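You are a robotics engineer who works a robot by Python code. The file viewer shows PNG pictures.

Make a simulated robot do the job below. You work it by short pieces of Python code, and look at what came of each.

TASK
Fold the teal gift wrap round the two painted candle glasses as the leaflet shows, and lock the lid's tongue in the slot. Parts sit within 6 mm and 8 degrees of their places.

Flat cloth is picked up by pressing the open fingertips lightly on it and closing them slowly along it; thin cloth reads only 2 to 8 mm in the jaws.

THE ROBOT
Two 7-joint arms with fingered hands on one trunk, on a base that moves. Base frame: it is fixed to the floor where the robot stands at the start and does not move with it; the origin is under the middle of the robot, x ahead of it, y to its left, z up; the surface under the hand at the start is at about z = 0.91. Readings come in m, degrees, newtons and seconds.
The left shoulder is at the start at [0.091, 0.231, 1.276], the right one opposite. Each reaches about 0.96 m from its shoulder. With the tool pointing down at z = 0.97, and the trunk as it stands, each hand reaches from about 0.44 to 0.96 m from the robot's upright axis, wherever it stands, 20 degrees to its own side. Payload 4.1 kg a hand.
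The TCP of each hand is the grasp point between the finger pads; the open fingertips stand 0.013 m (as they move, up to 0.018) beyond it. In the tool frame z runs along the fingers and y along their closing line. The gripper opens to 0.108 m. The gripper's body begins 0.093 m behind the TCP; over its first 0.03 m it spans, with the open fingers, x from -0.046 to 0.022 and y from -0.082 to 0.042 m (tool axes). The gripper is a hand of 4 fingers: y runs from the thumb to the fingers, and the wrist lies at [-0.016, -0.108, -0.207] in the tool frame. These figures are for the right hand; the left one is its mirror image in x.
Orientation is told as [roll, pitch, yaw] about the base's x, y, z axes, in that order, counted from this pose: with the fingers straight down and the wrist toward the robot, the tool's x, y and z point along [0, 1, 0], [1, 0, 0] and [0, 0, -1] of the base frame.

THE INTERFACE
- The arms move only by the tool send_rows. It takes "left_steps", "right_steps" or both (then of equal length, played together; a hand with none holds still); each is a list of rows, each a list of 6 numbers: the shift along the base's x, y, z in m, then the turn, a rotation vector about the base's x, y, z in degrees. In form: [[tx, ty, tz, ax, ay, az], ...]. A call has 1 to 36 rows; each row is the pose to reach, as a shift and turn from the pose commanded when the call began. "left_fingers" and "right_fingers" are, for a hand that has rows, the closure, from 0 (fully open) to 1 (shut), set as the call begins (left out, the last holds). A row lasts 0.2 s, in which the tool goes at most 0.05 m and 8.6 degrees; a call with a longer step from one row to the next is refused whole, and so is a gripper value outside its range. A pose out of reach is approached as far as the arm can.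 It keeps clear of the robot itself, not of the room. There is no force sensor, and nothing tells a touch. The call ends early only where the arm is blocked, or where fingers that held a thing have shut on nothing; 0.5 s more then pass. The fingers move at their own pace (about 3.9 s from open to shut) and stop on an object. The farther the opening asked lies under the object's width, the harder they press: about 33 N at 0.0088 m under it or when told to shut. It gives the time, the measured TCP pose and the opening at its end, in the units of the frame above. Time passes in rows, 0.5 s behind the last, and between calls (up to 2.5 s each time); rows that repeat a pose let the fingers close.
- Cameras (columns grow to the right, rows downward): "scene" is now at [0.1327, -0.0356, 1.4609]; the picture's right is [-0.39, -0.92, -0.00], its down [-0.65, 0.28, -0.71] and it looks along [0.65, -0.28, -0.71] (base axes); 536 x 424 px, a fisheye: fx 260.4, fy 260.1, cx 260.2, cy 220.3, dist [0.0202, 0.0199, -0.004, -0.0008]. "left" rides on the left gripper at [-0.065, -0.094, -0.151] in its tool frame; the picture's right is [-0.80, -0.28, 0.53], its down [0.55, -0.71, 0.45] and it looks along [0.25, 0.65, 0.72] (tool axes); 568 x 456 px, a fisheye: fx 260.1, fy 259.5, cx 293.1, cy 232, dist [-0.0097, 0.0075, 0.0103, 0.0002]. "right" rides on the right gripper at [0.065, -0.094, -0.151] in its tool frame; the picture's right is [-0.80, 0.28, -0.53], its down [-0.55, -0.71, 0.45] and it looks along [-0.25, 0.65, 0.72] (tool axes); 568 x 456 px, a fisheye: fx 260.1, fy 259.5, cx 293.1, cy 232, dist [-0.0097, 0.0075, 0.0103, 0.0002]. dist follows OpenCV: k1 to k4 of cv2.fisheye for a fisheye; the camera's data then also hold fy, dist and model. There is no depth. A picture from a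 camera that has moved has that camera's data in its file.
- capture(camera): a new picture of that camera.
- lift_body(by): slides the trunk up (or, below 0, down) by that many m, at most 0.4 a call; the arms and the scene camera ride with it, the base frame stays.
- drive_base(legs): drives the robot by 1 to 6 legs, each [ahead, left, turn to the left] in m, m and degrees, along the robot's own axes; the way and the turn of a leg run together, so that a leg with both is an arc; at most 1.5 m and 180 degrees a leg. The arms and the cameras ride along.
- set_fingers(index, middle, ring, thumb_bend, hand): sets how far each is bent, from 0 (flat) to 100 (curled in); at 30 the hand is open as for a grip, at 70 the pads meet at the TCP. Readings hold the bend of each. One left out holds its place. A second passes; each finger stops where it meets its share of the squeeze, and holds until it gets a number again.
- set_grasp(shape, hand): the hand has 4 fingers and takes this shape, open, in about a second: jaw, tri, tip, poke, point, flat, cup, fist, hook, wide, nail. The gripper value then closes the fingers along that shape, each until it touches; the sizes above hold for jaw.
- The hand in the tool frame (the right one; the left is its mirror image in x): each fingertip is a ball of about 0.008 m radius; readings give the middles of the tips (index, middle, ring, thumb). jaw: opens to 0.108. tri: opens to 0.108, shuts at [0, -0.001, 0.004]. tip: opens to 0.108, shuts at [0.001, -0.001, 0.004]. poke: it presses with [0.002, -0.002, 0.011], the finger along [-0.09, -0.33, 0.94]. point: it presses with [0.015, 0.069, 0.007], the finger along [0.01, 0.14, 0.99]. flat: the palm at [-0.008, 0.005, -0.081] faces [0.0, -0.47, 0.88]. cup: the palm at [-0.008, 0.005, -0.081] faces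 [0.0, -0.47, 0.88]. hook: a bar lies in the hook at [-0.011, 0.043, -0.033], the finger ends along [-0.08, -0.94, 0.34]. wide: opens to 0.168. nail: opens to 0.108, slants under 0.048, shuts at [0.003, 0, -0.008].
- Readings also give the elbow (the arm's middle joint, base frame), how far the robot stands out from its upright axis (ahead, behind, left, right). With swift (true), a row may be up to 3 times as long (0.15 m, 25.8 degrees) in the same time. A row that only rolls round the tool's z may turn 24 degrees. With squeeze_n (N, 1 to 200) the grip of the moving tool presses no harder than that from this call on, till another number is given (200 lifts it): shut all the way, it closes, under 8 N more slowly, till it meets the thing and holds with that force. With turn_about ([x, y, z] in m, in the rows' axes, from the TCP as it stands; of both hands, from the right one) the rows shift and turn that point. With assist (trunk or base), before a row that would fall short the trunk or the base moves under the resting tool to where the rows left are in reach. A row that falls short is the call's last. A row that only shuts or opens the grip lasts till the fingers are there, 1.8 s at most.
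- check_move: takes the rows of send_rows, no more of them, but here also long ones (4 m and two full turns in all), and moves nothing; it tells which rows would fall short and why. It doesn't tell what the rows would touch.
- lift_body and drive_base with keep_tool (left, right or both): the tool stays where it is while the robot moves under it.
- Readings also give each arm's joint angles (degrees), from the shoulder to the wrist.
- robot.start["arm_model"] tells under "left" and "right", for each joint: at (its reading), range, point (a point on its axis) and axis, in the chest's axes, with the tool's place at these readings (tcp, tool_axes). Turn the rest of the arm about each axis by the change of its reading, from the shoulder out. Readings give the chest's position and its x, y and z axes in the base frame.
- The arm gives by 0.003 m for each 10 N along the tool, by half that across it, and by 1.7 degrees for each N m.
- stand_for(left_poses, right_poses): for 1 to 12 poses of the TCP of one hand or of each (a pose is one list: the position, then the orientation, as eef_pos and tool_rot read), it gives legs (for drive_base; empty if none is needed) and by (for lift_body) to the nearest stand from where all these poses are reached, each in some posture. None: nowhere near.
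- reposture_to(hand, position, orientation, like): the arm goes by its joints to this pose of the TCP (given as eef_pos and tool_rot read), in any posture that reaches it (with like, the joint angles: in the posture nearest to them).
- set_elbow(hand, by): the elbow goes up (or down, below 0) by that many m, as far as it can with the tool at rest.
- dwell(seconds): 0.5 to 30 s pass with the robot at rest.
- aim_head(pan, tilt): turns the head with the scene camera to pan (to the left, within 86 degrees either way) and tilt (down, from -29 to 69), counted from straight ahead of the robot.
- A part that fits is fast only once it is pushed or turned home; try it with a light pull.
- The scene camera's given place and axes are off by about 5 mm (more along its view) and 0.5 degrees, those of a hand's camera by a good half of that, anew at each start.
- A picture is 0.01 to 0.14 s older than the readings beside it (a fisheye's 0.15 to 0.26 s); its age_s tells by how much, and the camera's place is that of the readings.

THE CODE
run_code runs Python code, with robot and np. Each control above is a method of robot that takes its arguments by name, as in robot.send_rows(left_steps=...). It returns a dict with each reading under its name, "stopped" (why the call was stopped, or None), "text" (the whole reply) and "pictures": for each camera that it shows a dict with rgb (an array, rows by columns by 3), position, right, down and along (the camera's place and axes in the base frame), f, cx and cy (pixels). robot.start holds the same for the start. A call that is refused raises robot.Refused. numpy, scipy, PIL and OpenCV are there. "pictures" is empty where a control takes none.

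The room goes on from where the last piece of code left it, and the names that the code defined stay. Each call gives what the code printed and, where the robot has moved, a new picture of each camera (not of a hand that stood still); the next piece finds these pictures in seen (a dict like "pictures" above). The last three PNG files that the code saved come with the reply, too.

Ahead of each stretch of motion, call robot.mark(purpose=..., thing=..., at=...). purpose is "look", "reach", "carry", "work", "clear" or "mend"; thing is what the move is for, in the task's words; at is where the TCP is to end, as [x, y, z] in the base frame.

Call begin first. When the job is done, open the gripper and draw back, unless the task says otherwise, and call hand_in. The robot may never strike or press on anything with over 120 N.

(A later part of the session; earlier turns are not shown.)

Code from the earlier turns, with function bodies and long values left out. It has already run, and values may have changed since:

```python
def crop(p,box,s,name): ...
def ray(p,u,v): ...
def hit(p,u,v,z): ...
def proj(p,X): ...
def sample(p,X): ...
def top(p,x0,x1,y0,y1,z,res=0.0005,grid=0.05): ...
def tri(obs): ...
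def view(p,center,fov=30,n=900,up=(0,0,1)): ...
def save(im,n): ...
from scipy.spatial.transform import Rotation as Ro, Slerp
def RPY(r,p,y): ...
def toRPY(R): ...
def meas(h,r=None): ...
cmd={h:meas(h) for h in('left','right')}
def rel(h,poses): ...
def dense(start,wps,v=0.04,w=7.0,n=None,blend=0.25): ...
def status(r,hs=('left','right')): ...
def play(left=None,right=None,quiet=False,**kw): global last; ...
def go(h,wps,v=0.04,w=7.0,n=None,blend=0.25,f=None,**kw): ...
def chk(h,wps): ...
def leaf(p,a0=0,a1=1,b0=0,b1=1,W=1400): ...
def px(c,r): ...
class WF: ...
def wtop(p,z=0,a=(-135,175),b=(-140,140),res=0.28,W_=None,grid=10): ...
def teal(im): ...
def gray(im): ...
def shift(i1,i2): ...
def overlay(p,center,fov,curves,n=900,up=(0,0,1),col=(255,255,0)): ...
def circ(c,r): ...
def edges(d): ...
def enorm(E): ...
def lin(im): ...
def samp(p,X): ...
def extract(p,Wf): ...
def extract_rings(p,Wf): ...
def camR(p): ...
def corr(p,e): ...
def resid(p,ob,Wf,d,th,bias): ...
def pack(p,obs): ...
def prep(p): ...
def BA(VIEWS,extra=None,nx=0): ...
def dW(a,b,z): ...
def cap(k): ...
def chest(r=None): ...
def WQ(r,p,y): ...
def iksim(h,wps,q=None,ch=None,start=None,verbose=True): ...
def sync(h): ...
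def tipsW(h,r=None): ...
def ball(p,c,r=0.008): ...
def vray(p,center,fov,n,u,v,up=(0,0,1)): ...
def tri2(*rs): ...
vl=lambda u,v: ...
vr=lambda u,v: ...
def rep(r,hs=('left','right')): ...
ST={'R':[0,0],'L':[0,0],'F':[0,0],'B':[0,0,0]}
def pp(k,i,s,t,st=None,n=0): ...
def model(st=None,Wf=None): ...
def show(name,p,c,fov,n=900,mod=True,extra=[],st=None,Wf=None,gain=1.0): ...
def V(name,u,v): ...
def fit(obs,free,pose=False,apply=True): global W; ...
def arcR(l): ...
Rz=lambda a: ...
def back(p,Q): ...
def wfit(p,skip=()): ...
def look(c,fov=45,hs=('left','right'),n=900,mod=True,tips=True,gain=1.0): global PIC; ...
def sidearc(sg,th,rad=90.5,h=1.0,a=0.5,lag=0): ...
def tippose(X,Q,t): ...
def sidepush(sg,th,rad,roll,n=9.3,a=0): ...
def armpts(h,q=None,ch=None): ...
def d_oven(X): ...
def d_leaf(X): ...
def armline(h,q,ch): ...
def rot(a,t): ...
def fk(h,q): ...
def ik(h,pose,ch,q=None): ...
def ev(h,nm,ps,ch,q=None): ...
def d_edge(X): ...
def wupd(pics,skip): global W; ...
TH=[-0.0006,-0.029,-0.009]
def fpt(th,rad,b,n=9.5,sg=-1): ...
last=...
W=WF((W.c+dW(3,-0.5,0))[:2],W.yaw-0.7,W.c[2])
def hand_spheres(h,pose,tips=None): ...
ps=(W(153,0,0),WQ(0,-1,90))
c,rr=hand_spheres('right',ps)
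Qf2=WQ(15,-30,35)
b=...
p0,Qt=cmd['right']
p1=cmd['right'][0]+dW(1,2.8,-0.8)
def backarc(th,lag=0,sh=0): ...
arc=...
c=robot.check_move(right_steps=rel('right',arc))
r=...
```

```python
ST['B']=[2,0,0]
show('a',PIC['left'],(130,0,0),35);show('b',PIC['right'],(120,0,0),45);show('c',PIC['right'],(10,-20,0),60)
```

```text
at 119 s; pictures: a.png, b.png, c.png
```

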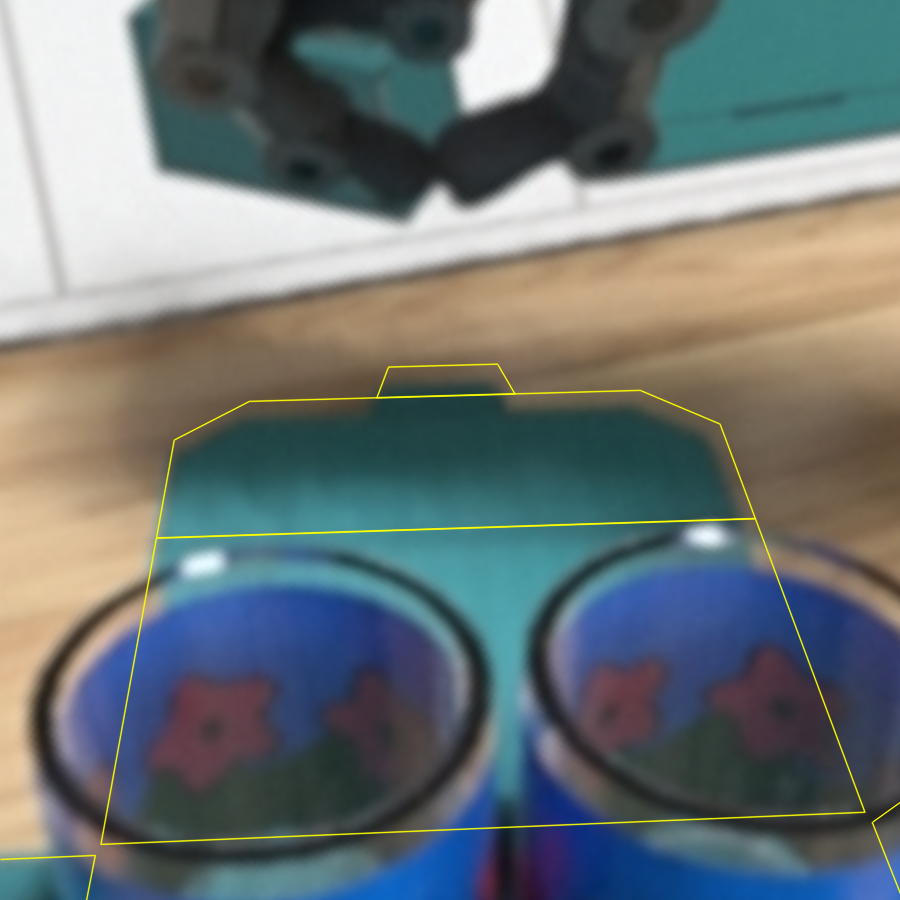

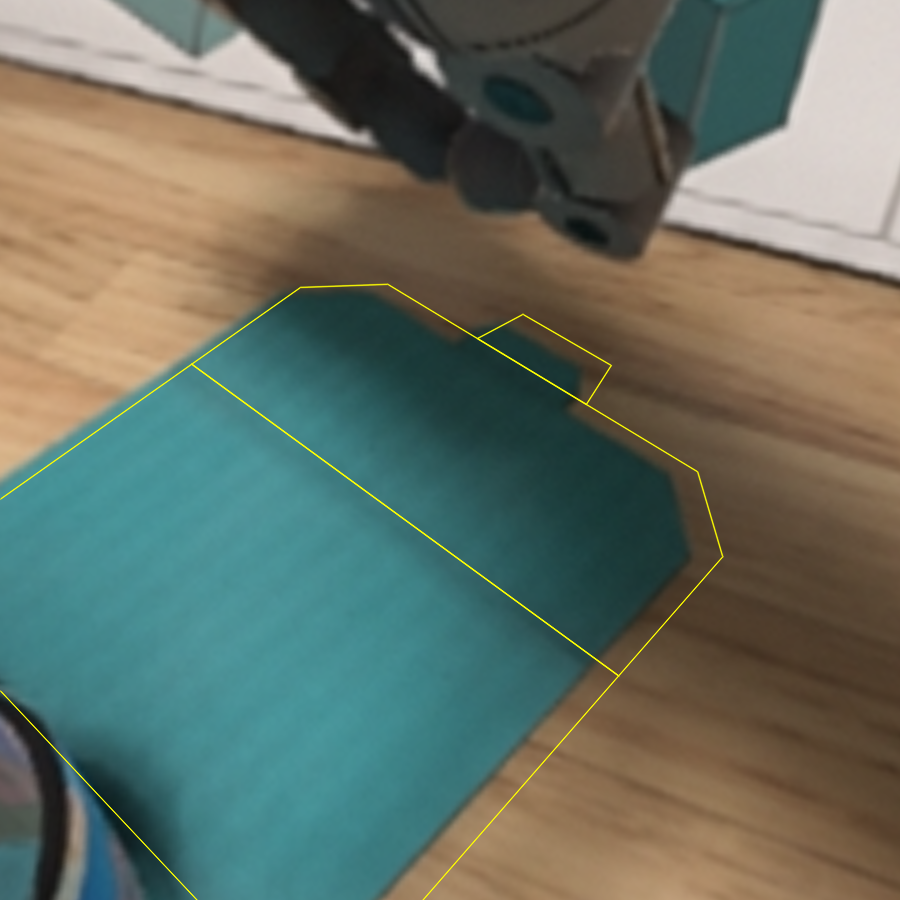

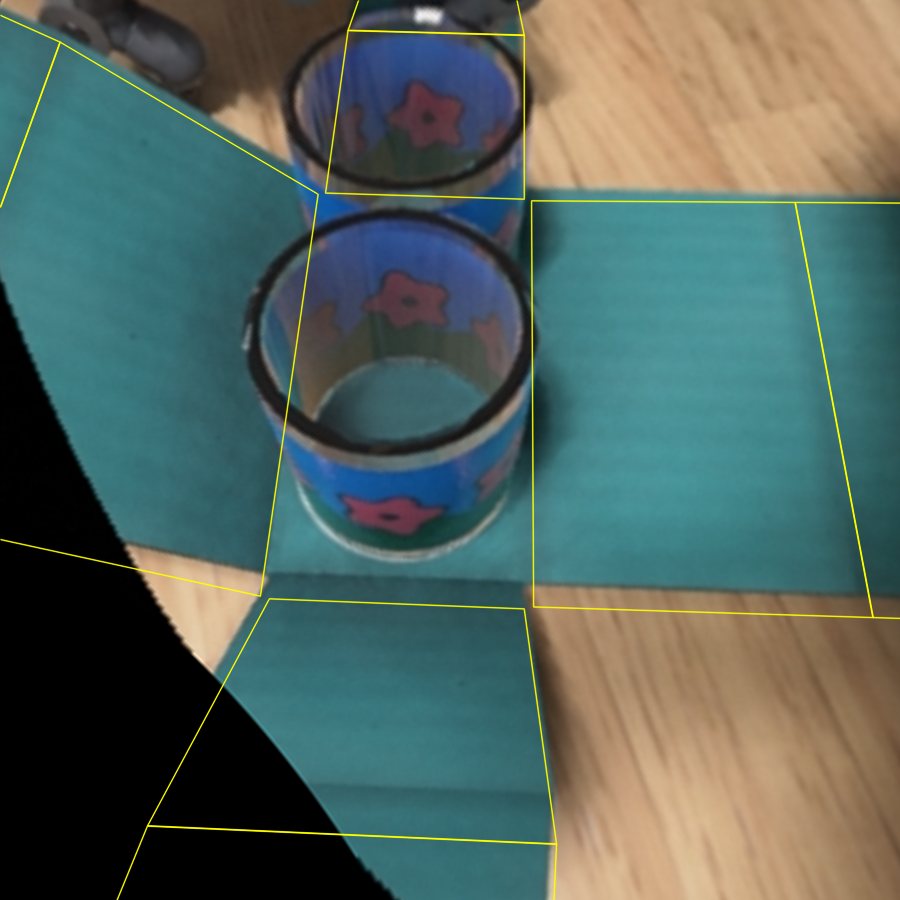

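```python
ST['B']=[0,0,0]
Qt=WQ(0,-2.2,90);p1=p1+dW(0,0.6,-1.6)
robot.mark(purpose='mend',thing="lid's tongue",at=list(p1))
r=play(right=[backarc(t) for t in(23,19,14,10,6,3)]+[(p1+dW(0,0,3),Qt),(p1,Qt)],right_fingers=0.74);rep(r,['right'])
r=play(right=[cmd['right']],right_fingers=1.0,squeeze_n=8);rep(r,['right'])
look((145,0,8),22,('left','right'),mod=False,gain=1.5)
```

```text
t 120.7 stopped None
right [0.7904, 0.0789, 0.9123] [-0.1, -2.3, 58.7] w 0.0269 err mm [ 2.1 -0.8  2.2] bend [68.0, 93.0, 95.0, 28.0] q [100.3, 18.4, -138.8, 67.5, 37.1, 20.8, 78.9] elb [0.4843, -0.1515, 1.3125]
right TCP [151.4   4.9   1. ] cmd [149.2   4.5  -1.2] rpy [-0.1 -2.3 89.9] idx [149.6  26.5   8.5] th [151.1 -18.8   8.8] [  1.8  21.9  -6.6   0.2 -23.3  -8.7]
t 122.0 stopped None
right [0.7906, 0.0785, 0.9122] [-0.2, -2.4, 59.0] w 0.0196 err mm [ 2.3 -1.2  2.1] bend [71.0, 96.0, 99.0, 28.0] q [100.3, 18.5, -138.8, 67.4, 37.1, 20.8, 78.9] elb [0.4843, -0.1515, 1.3125]
right TCP [151.8   4.6   0.9] cmd [149.2   4.5  -1.2] rpy [-0.2 -2.4 90.2] idx [149.9  22.3   8.8] th [151.7 -14.6   7.7] [  1.8  18.   -7.1   0.1 -18.9  -7.6]
at 122 s; pictures: scene, right, a.png, b.png
```

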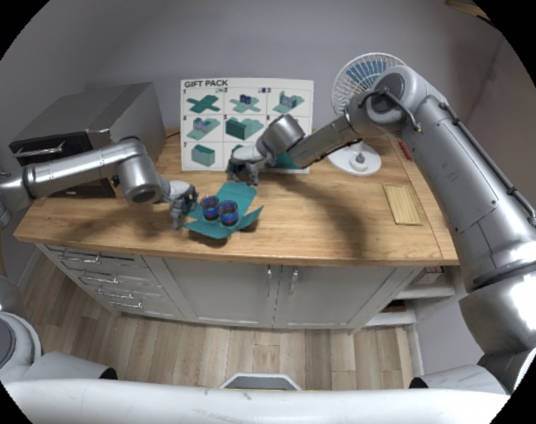

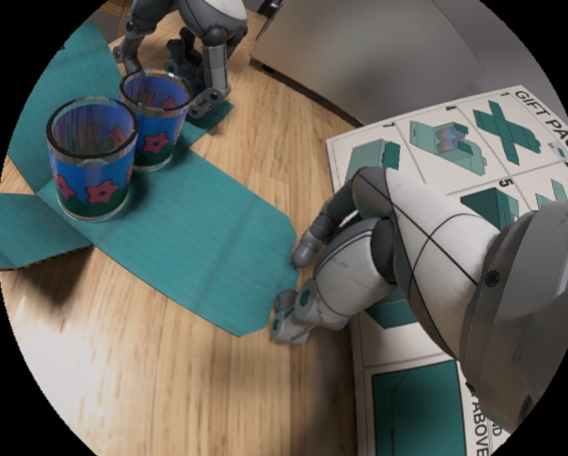

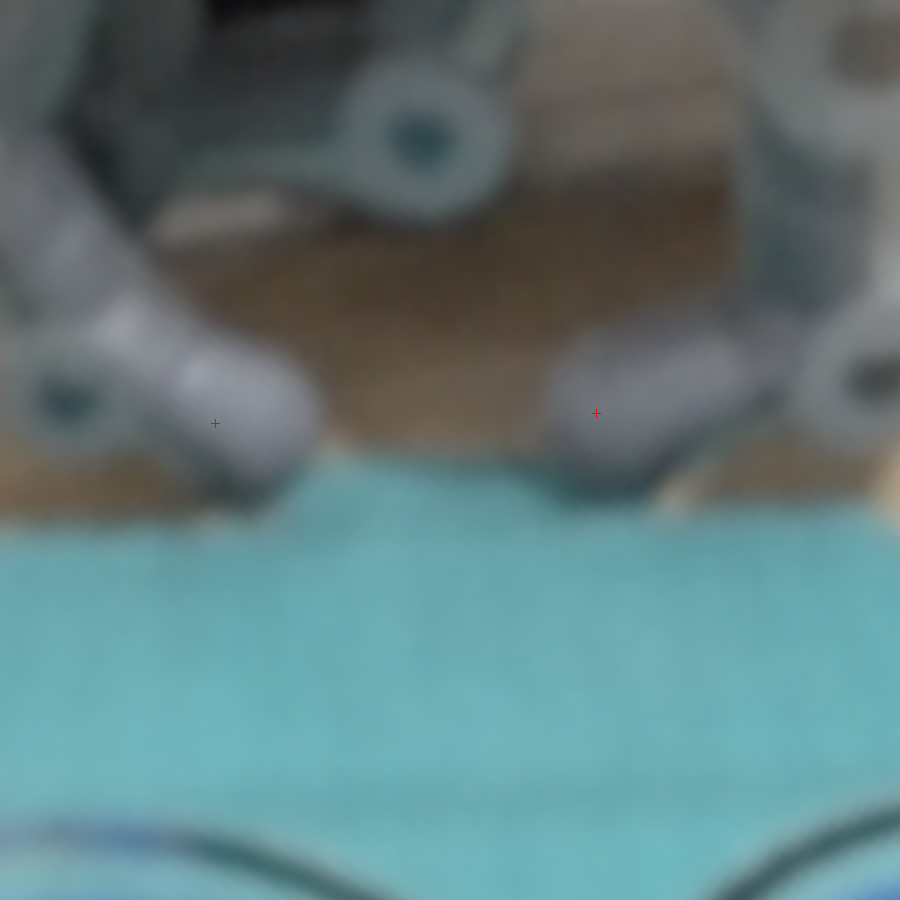

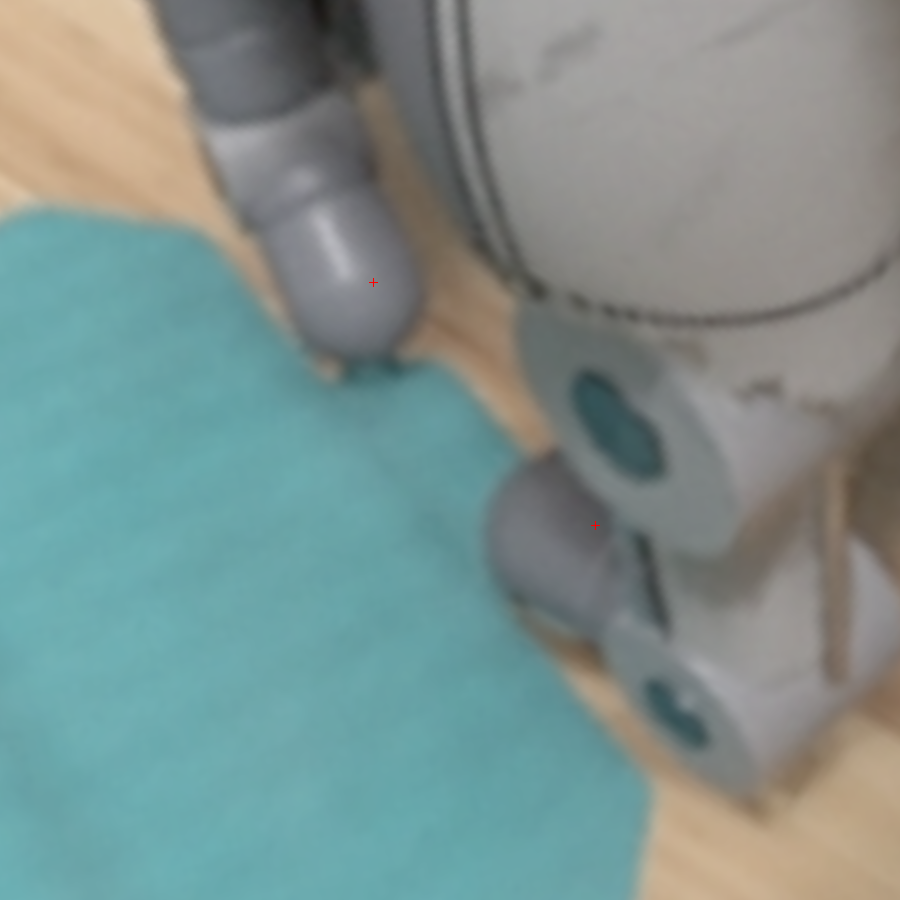

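```python
p1=p1+dW(0,0,0.8)
arc=[backarc(*x) for x in[(1,0,0),(3,0,0.2),(6,0,.5),(10,0,.8),(15,0,1.1),(21,0,1.4),(26,0.5,1.6),(33,1.5,1.8),(41,3,2),(49,5,2.2),(57,7,2.4),(65,10,2.6),(72,13,2.8),(77,15,3)]]
robot.mark(purpose='work',thing='back wall of the gift wrap',at=list(arc[-1][0]))
r=play(right=arc[:7]);rep(r);ST['B']=[26,0,0]
look((90,0,30),55,('left','right'))
```

```text
t 123.8 stopped None
right [0.778, 0.0842, 0.9678] [-25.8, -2.0, 59.6] w 0.0179 err mm [ 2. -3.  3.] bend [71.0, 100.0, 100.0, 27.0] q [102.7, 27.4, -124.1, 90.4, 21.0, -17.9, 71.8] elb [0.4711, -0.1949, 1.3502]
left TCP [-39.5  86.6   3.3] cmd [-40.7  88.6   0.2] rpy [0.2 4.4 3.8] idx [-8.3 88.8  8.4] th [-71.6  86.   15.5] [  0.2  30.8  -7.4   1.6 -32.9  -9.7]
right TCP [138.    3.   56.5] cmd [134.8   4.5  53.6] rpy [-25.8  -2.   90.8] idx [133.1  20.7  62.8] th [134.9 -16.2  62.7] [  1.8  18.   -7.1   0.1 -18.9  -7.6]
at 124 s; pictures: scene, right, a.png, b.png
```

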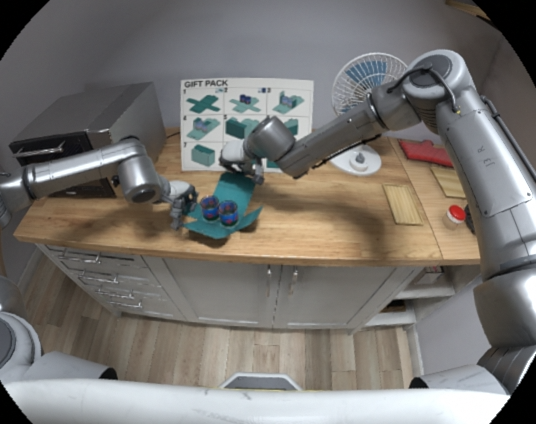

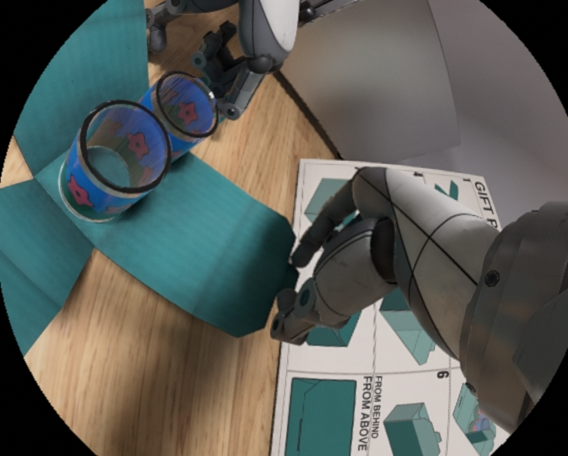

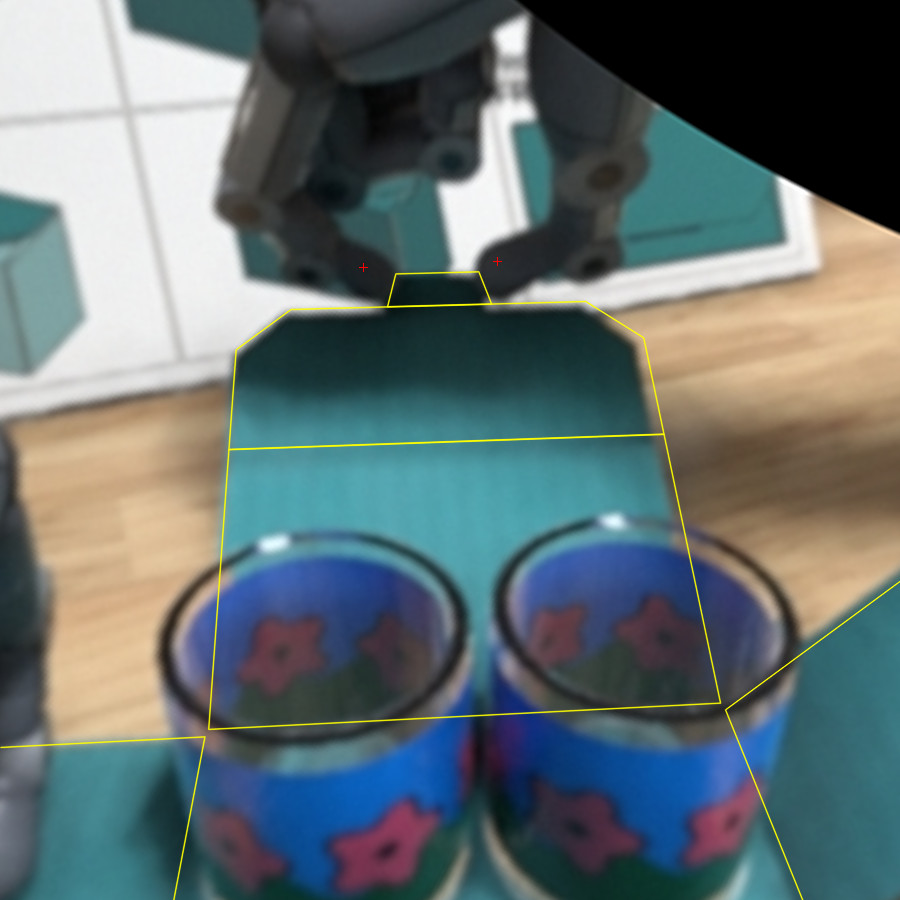

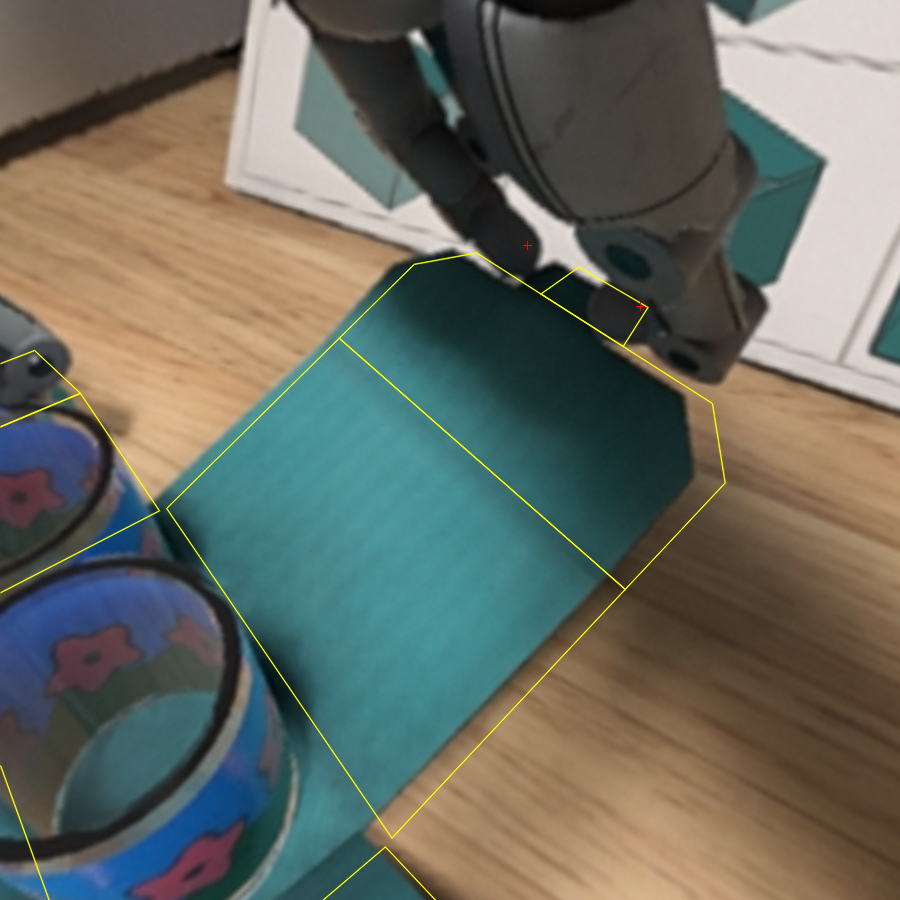

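```python
b=arc[7:]+[backarc(*x) for x in[(74,14,3),(66,11,3),(58,9,3),(52,8,3)]]
c=robot.check_move(right_steps=rel('right',b));print(c['text'][:200])
if 'every row' in c['text']:
    r=play(right=b);rep(r)
    robot.mark(purpose='clear',thing="lid's tongue",at=list(cmd['right'][0]))
    r=play(right=[cmd['right']],right_fingers=0.72);rep(r);ST['B']=[38,0,0]
    look((90,0,45),55,('left','right','scene'),gain=1.3)
```

```text
every row is in reach
right fingertips at the last pose, as now bent (base frame): [[0.749, 0.122, 1.011], [0.712, 0.119, 1.058], [0.716, 0.112, 1.076], [0.732, 0.089, 1.012]]
time_s: 126.4
left_eef_pos: [0.6699, 0.2491, 0.9158]
left_tool_rot: [0.1, 4.3, -27.4]
left_width: 0.0482
left_shape: nail
left_bend: [57.0, 93.0, 95.0, 31.0]
left_fingertips: [[-0.0003, 0.0323, -0.0068], [0.009, -0.0036, -0.051], [0.0271, -0.0081, -0.0599], [0.0016, -0.0329, -0.0097]]
left_joint angles: [61.3, 67.8, -70.3, 110.0, -122.9, 55.2, -130.7]
left_elbow: [0.4909, 0.6075, 1.2302]
right_eef_pos: [0.7119, 0.1239, 1.0259]
right_tool_rot: [-59.7, -1.3, 61.2]
right_width: 0.0
right_shape: nail
right_bend: [74.0, 95.0, 97.0, 30.0]
right_fingertips: [[0.0041, 0.0059, -0.0079], [-0.0088, -0.0037, -0.0551], [-0.0267, -0.0072, -0.063], [0.003, -0.0062, -0.0095]]
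right_joint angles: [110.1, 19.7, -127.0, 111.4, 7.7, -64.9, 74.1]
right_elbow: [0.474, -0.1282, 1.382]
right joints allow a turn about the tool's z of: [100.0, -40.0]
trunk travel left (down, up): [-0.755, 0.185]
robot x, y, heading: [0.0614, 0.1451, -11.2]
stands out: [0.647, 0.289, 0.611, 0.304]
chest position: [0.0675, 0.1481, 1.2483]
chest axes: [[0.98, -0.1987, -0.0038], [0.1987, 0.9801, -0.0016], [0.004, 0.0008, 1.0]]
head pan, tilt: [2.0, 49.9]
stopped in row 9 (right hand): the held thing left the tool; the commanded pose is now the measured one
t 126.4 stopped stopped in row 9 (right hand): the held thing left the tool; the commanded pose is now the measured one
right [0.7119, 0.1239, 1.0259] [-59.7, -1.3, 61.2] w 0.0 err mm [0. 0. 0.] bend [74.0, 95.0, 97.0, 30.0] q [110.1, 19.7, -127.0, 111.4, 7.7, -64.9, 74.1] elb [0.474, -0.1282, 1.382]
left TCP [-39.9  88.    4.5] cmd [-40.7  88.6   0.2] rpy [0.1 4.3 3.8] idx [-7.2 89.8  8.9] th [-72.   87.4  16.7] [ -0.3  32.3  -6.8   1.6 -32.9  -9.7]
right TCP [ 60.9   2.7 114.6] cmd [ 60.9   2.7 114.6] rpy [-59.7  -1.3  92.4] idx [ 51.8   8.2 115.2] th [ 51.5  -4.  116.7] [ 4.1  5.9 -7.9  3.  -6.2 -9.5]
t 127.5 stopped None
right [0.7119, 0.1239, 1.0258] [-59.6, -1.4, 61.1] w 0.0317 err mm [ 0.   0.  -0.1] bend [66.0, 93.0, 95.0, 30.0] q [110.1, 19.7, -127.0, 111.4, 7.7, -64.9, 74.1] elb [0.474, -0.1282, 1.382]
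left TCP [-39.6  88.1   4.1] cmd [-40.7  88.6   0.2] rpy [0.1 4.4 3.8] idx [-6.7 90.2  8.8] th [-71.7  87.6  16.3] [ -0.1  32.5  -7.2   1.6 -32.9  -9.7]
right TCP [ 60.9   2.7 114.5] cmd [ 60.9   2.7 114.6] rpy [-59.6  -1.4  92.3] idx [ 53.6  25.2 117.2] th [ 54.1 -22.3 118.8] [  1.4  22.9  -6.6  -0.3 -24.6  -9.2]
at 128 s; pictures: scene, right, a.png, b.png, c.png
```

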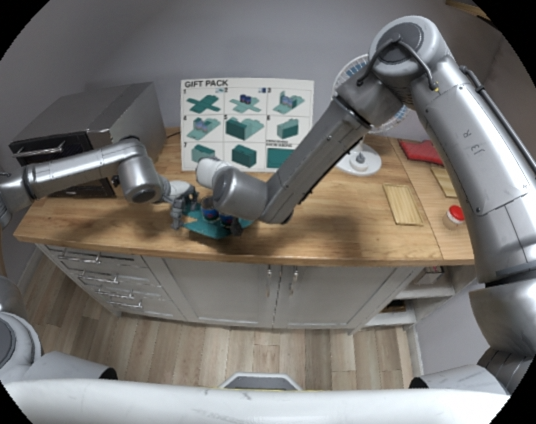

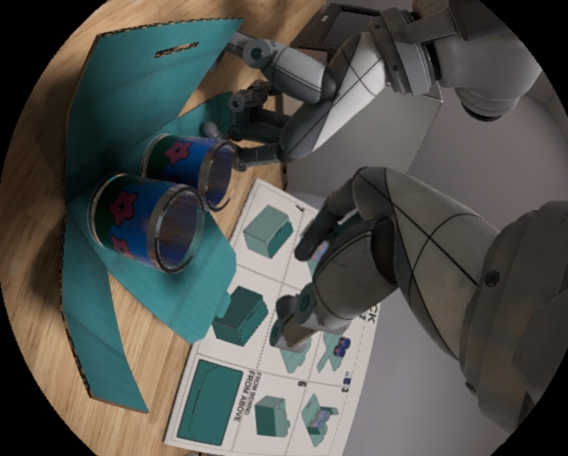

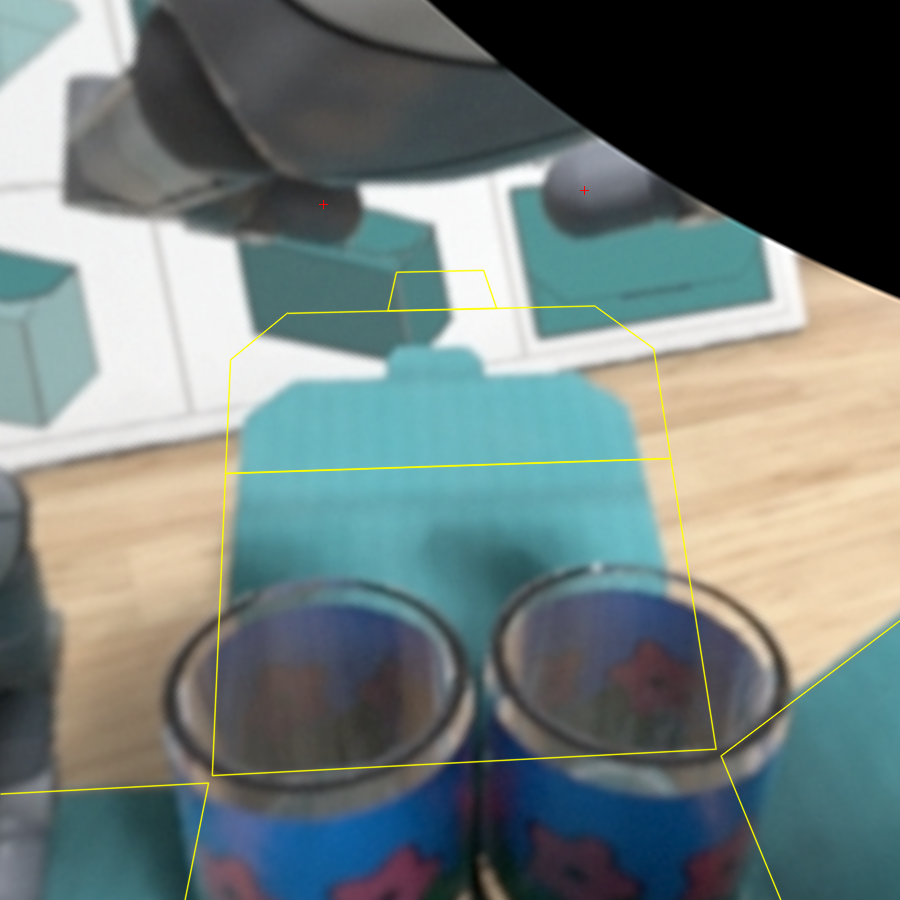

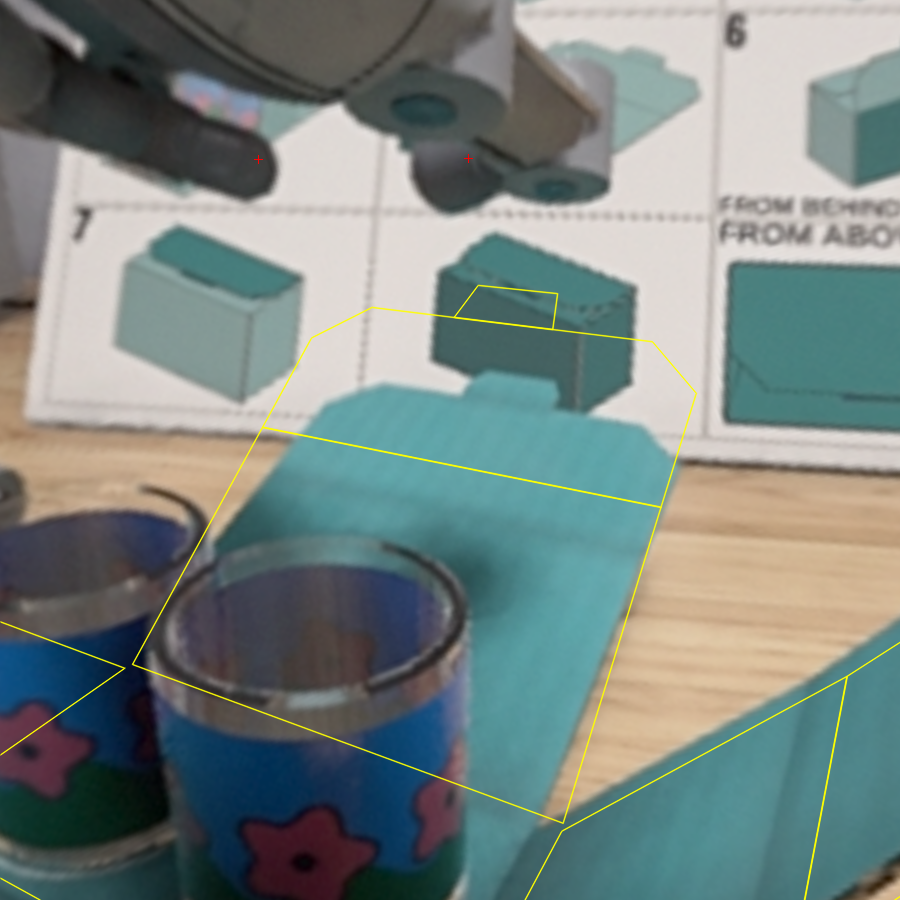

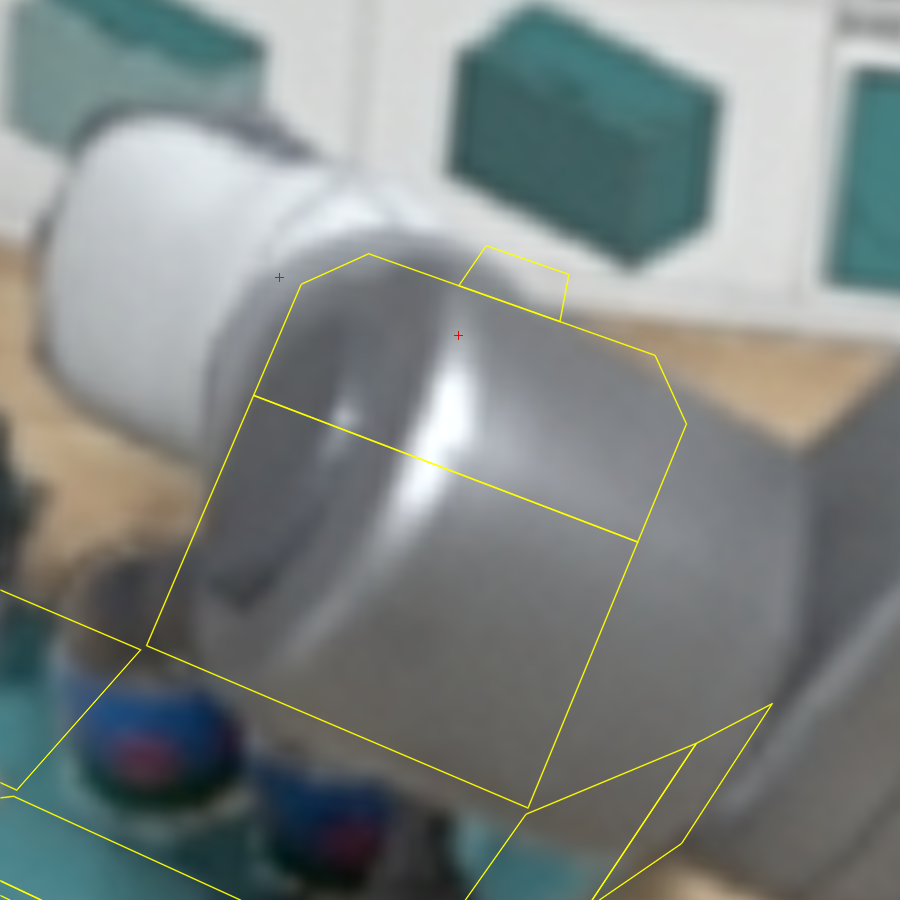

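```python
fit([(('B',2,12.2,12),V('a',395,346)),(('B',2,12.2,-12),V('a',474,346)),(('B',1,45.4,-41.6),V('a',578,372)),(('B',1,45.4,41.6),V('a',293,380)),(('B',1,0,56),V('a',234,507)),(('B',1,0,-56),V('a',650,494)),
     (('B',2,12.2,12),V('b',480,371)),(('B',2,12.2,-12),V('b',558,378)),(('B',1,45.4,41.6),V('b',382,383)),(('B',1,45.4,-41.6),V('b',645,425)),(('B',1,0,-56),V('b',648,553))],[('B',0),('B',1),('B',2)],True,False)
ST['B']=[28,0,0]
def hclear(la,ra):
    n=max(len(la),len(ra));out=[]
    for i in range(n):
        c1,r1=hand_spheres('left',la[min(i,len(la)-1)]);c2,r2=hand_spheres('right',ra[min(i,len(ra)-1)])
        out.append((np.linalg.norm(c1[:,None]-c2,axis=2)-r1[:,None]-r2).min())
    return (np.array(out)*1000).round()
def lclear(h,path): return np.array([(lambda c,r:(d_leaf(c)-r).min())(*hand_spheres(h,p)) for p in path]).round(3)*1000
IX=[0.001,0.021,-0.0072]
def Cpt(psi): return np.array([29.3+116.1*np.cos(np.radians(psi)),0,116.1*np.sin(np.radians(psi))])
ap=tippose(Cpt(28)+[27,4,16],WQ(0,6,18),IX)
b=dense(cmd['right'],[(W(105,0,118),WQ(-25,2,70)),(W(135,-2,100),WQ(-3,6,26)),ap],v=0.03,w=8,blend=0.2)
e=tippose(Cpt(0)+[-6,3,17],WQ(0,-13,18),IX)
print(hclear([cmd['left']],b+[e]),lclear('right',b))
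c=robot.check_move(right_steps=rel('right',b+[e]));print(c['text'][:300])
if 'every row' in c['text']:
    robot.mark(purpose='reach',thing="lid's tongue",at=list(ap[0]))
    r=play(right=b,right_fingers=0.76);rep(r)
    look((120,0,55),40,('left','right','scene'),gain=1.3)
```

```text
[26.1 -6.1  5.8 -6.1  1.9 -0.1] res [1.1 0.4 1.1 1.2 2.5 1.7 2.2 0.6 1.2 0.9 0.7]
[ 41.  48.  53.  49.  52.  62.  68.  71.  77.  87. 100. 110. 111. 106. 102.  35.] [170. 165. 156. 148. 140. 131. 121. 112. 103.  95.  87.  79.  69.  60.  55.]
every row is in reach
right fingertips at the last pose, as now bent (base frame): [[0.781, 0.083, 0.929], [0.743, 0.081, 0.966], [0.733, 0.066, 0.973], [0.735, 0.093, 0.92]]
t 131.2 stopped None
right [0.7755, 0.0803, 0.9775] [-0.1, 6.0, -13.4] w 0.0259 err mm [0.5 2.  0.7] bend [69.0, 93.0, 95.0, 29.0] q [104.7, 21.0, -113.2, 86.8, 72.1, -52.0, 101.2] elb [0.4781, -0.1419, 1.3538]
left TCP [-39.4  88.1   4. ] cmd [-40.7  88.6   0.2] rpy [0.1 4.4 3.8] idx [-7.6 90.6  9.9] th [-71.5  87.6  16.2] [  0.3  31.3  -8.3   1.6 -32.9  -9.7]
right TCP [137.9  -1.7  66.2] cmd [138.5  -3.6  65.5] rpy [-0.1  6.  17.8] idx [157.7   6.8  71.9] th [119.2  -8.1  77.6] [  2.   20.7  -7.9  -0.4 -20.9  -9.2]
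at 131 s; pictures: scene, right, a.png, b.png, c.png
```

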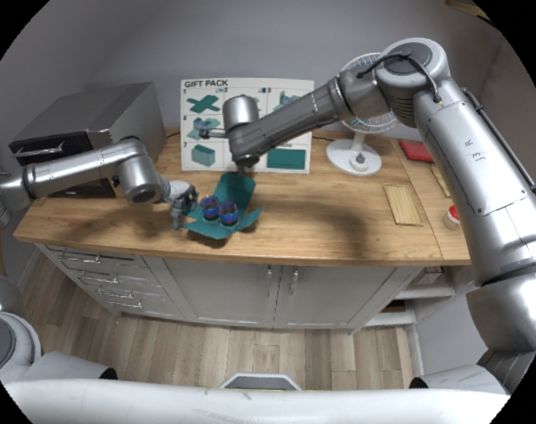

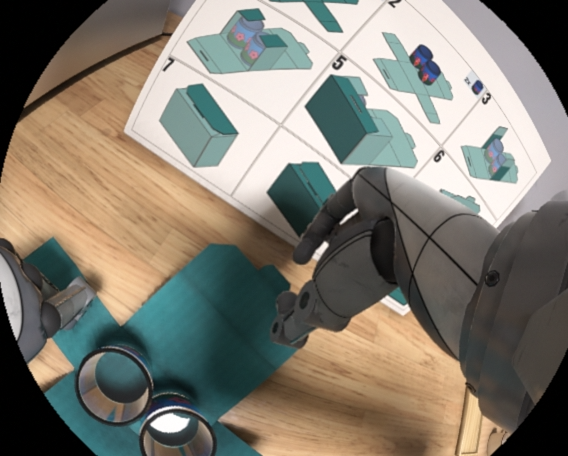

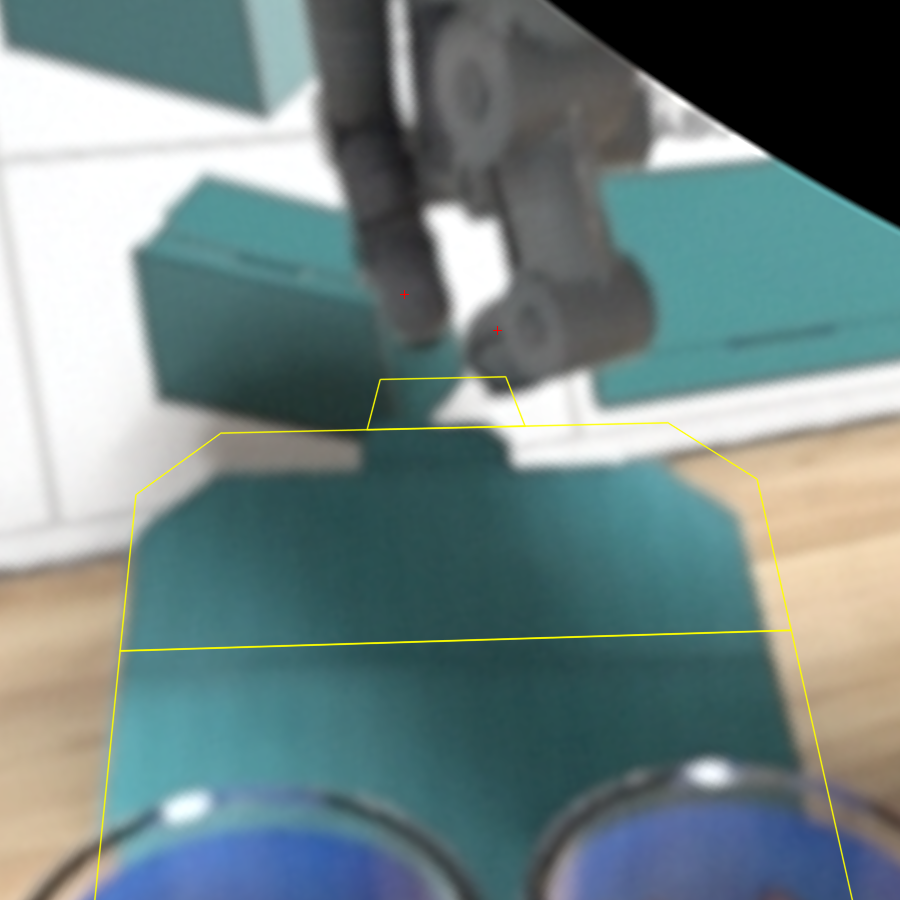

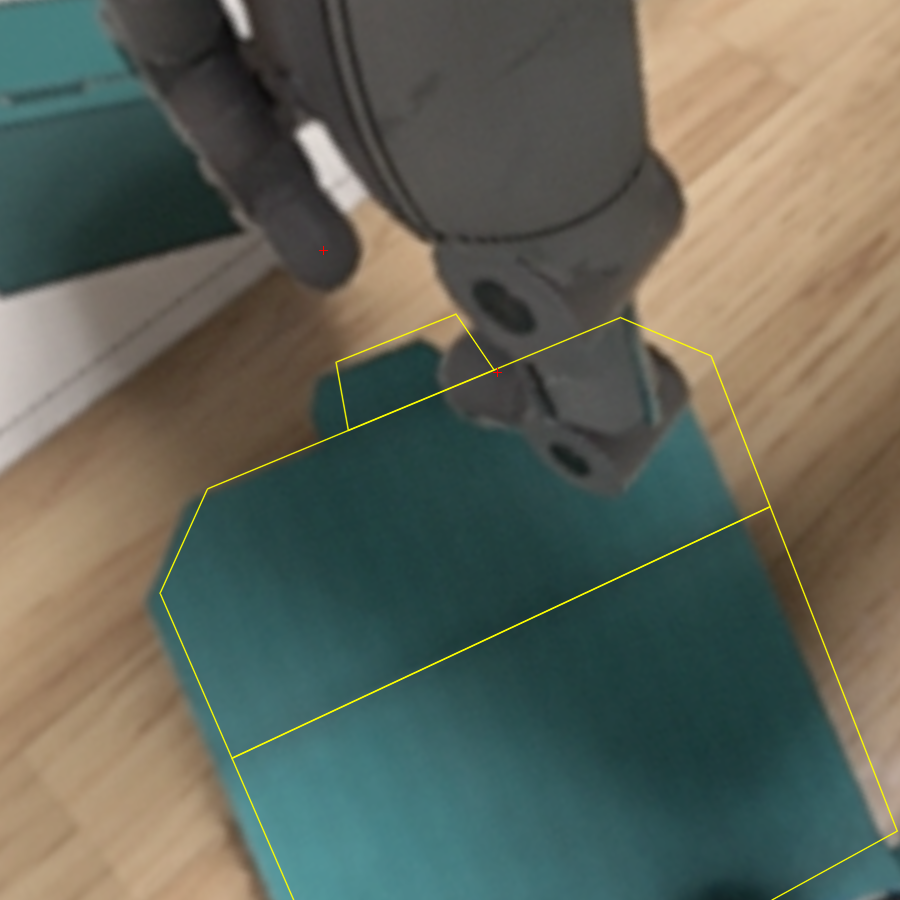

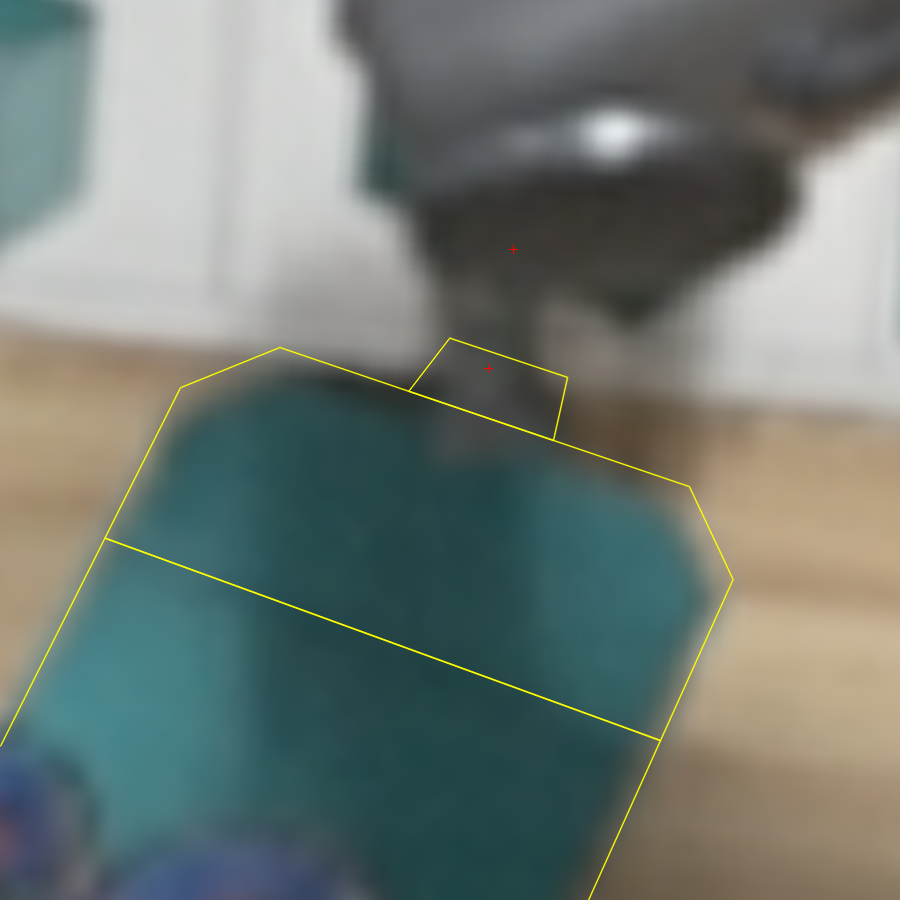

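```python
for nm,a,b_ in[('rootL',(359,472),(313,440)),('tipL',(370,428),(317,383)),('tipR',(493,427),(420,337)),('lidL',(216,474),(187,495)),('chamL',(133,535),(147,600)),('creaseL',(118,672),(226,778))]:
    X,e=tri2(V('a',*a),V('b',*b_));print(nm,W.inv(X).round(1),e)
show('b',PIC['right'],(30,30,10),70,gain=1.3)
```

```text
rootL [139.4  18.2  41.7] [np.float64(1.8), np.float64(1.8)]
tipL [147.1  14.7  47.8] [np.float64(0.6), np.float64(0.6)]
tipR [149.1  -8.9  46.2] [np.float64(1.5), np.float64(1.5)]
lidL [138.1  44.7  42.8] [np.float64(1.0), np.float64(1.0)]
chamL [124.   58.8  37.5] [np.float64(0.9), np.float64(0.9)]
creaseL [89.7 57.3 30. ] [np.float64(1.1), np.float64(1.1)]
at 131 s; pictures: b.png
```

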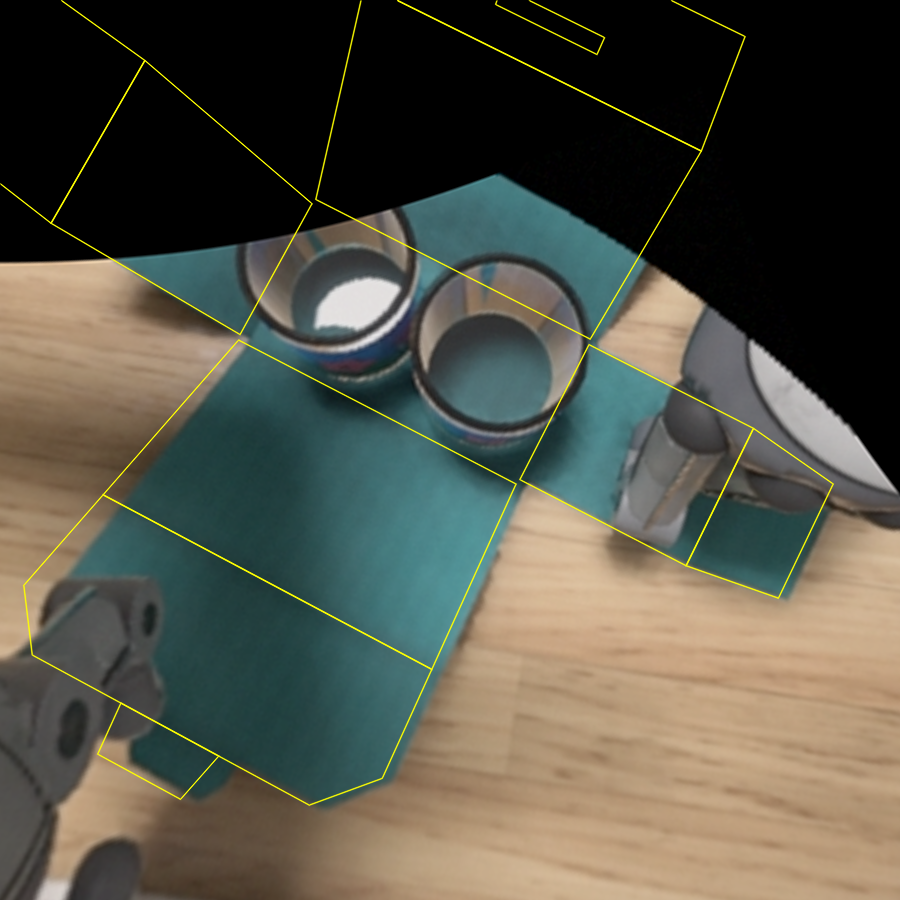

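```python
from scipy.optimize import brentq
W=WF((W.c+dW(-1.3,3,0))[:2],W.yaw,W.c[2]);sync('right')
def tong(psi,pit,up=0):
    dz=-10.6+0.68*(pit+2);al=brentq(lambda a:12.4*np.sin(a)+dz-np.tan(np.radians(psi))*(12.4*np.cos(a)-37),-1,1.5)
    I=Cpt(psi)+[12.4*np.cos(al),1,12.4*np.sin(al)+up];print(psi,pit,I.round(1),'tau',round(np.degrees(al)+46.6-psi));return tippose(I,WQ(0,pit,18),IX)
C0=Cpt(21.7)
b=[tippose(C0+d,WQ(0,p,18),IX) for d,p in[([24,2,20],7),([24,1,7],9),([20.5,1,-2],10),([15,1,-5.5],10),([11.5,1,-6],10)]]
b+=[tong(*x) for x in[(20.5,6),(17.5,3),(13.5,1),(9,0),(5,-1),(2,-2),(0,-2,0.7)]]
robot.mark(purpose='work',thing="lid's tongue",at=list(b[-1][0]))
print(lclear('right',b))
r=play(right=b);rep(r);ST['B']=[0,0,100]
look((140,0,10),26,('left','right'),gain=1.5)
```

```text
20.5 6 [149.7   1.   36.3] tau 6
17.5 3 [152.4   1.   34.4] tau 27
13.5 1 [154.3   1.   29.7] tau 45
9 0 [155.2   1.   23.3] tau 62
5 -1 [154.8   1.   17.7] tau 79
2 -2 [153.2   1.   13.6] tau 95
0 -2 [151.8   1.   11.3] tau 105
[53. 47. 46. 49. 52. 52. 50. 47. 44. 42. 42. 42.]
t 133.8 stopped None
right [0.7678, 0.0797, 0.9145] [-0.1, -1.8, -13.3] w 0.0263 err mm [-1.  -2.7 -0.1] bend [67.0, 93.0, 95.0, 31.0] q [99.5, 18.3, -118.8, 89.0, 52.6, -52.8, 118.2] elb [0.4866, -0.1398, 1.3104]
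left TCP [-38.4  84.3   5.4] cmd [-39.4  85.6   0.2] rpy [0.1 4.4 3.8] idx [-6.6 86.7 11.3] th [-70.5  83.7  17.6] [  0.3  31.3  -8.3   1.6 -32.9  -9.7]
right TCP [132.9  -9.2   3.2] cmd [132.4  -6.4   3.4] rpy [-0.1 -1.8 17.9] idx [154.   -1.5  11.2] th [113.3 -14.8  12.1] [  0.8  22.6  -7.3   0.6 -20.1  -9.5]
at 134 s; pictures: scene, right, a.png, b.png
```

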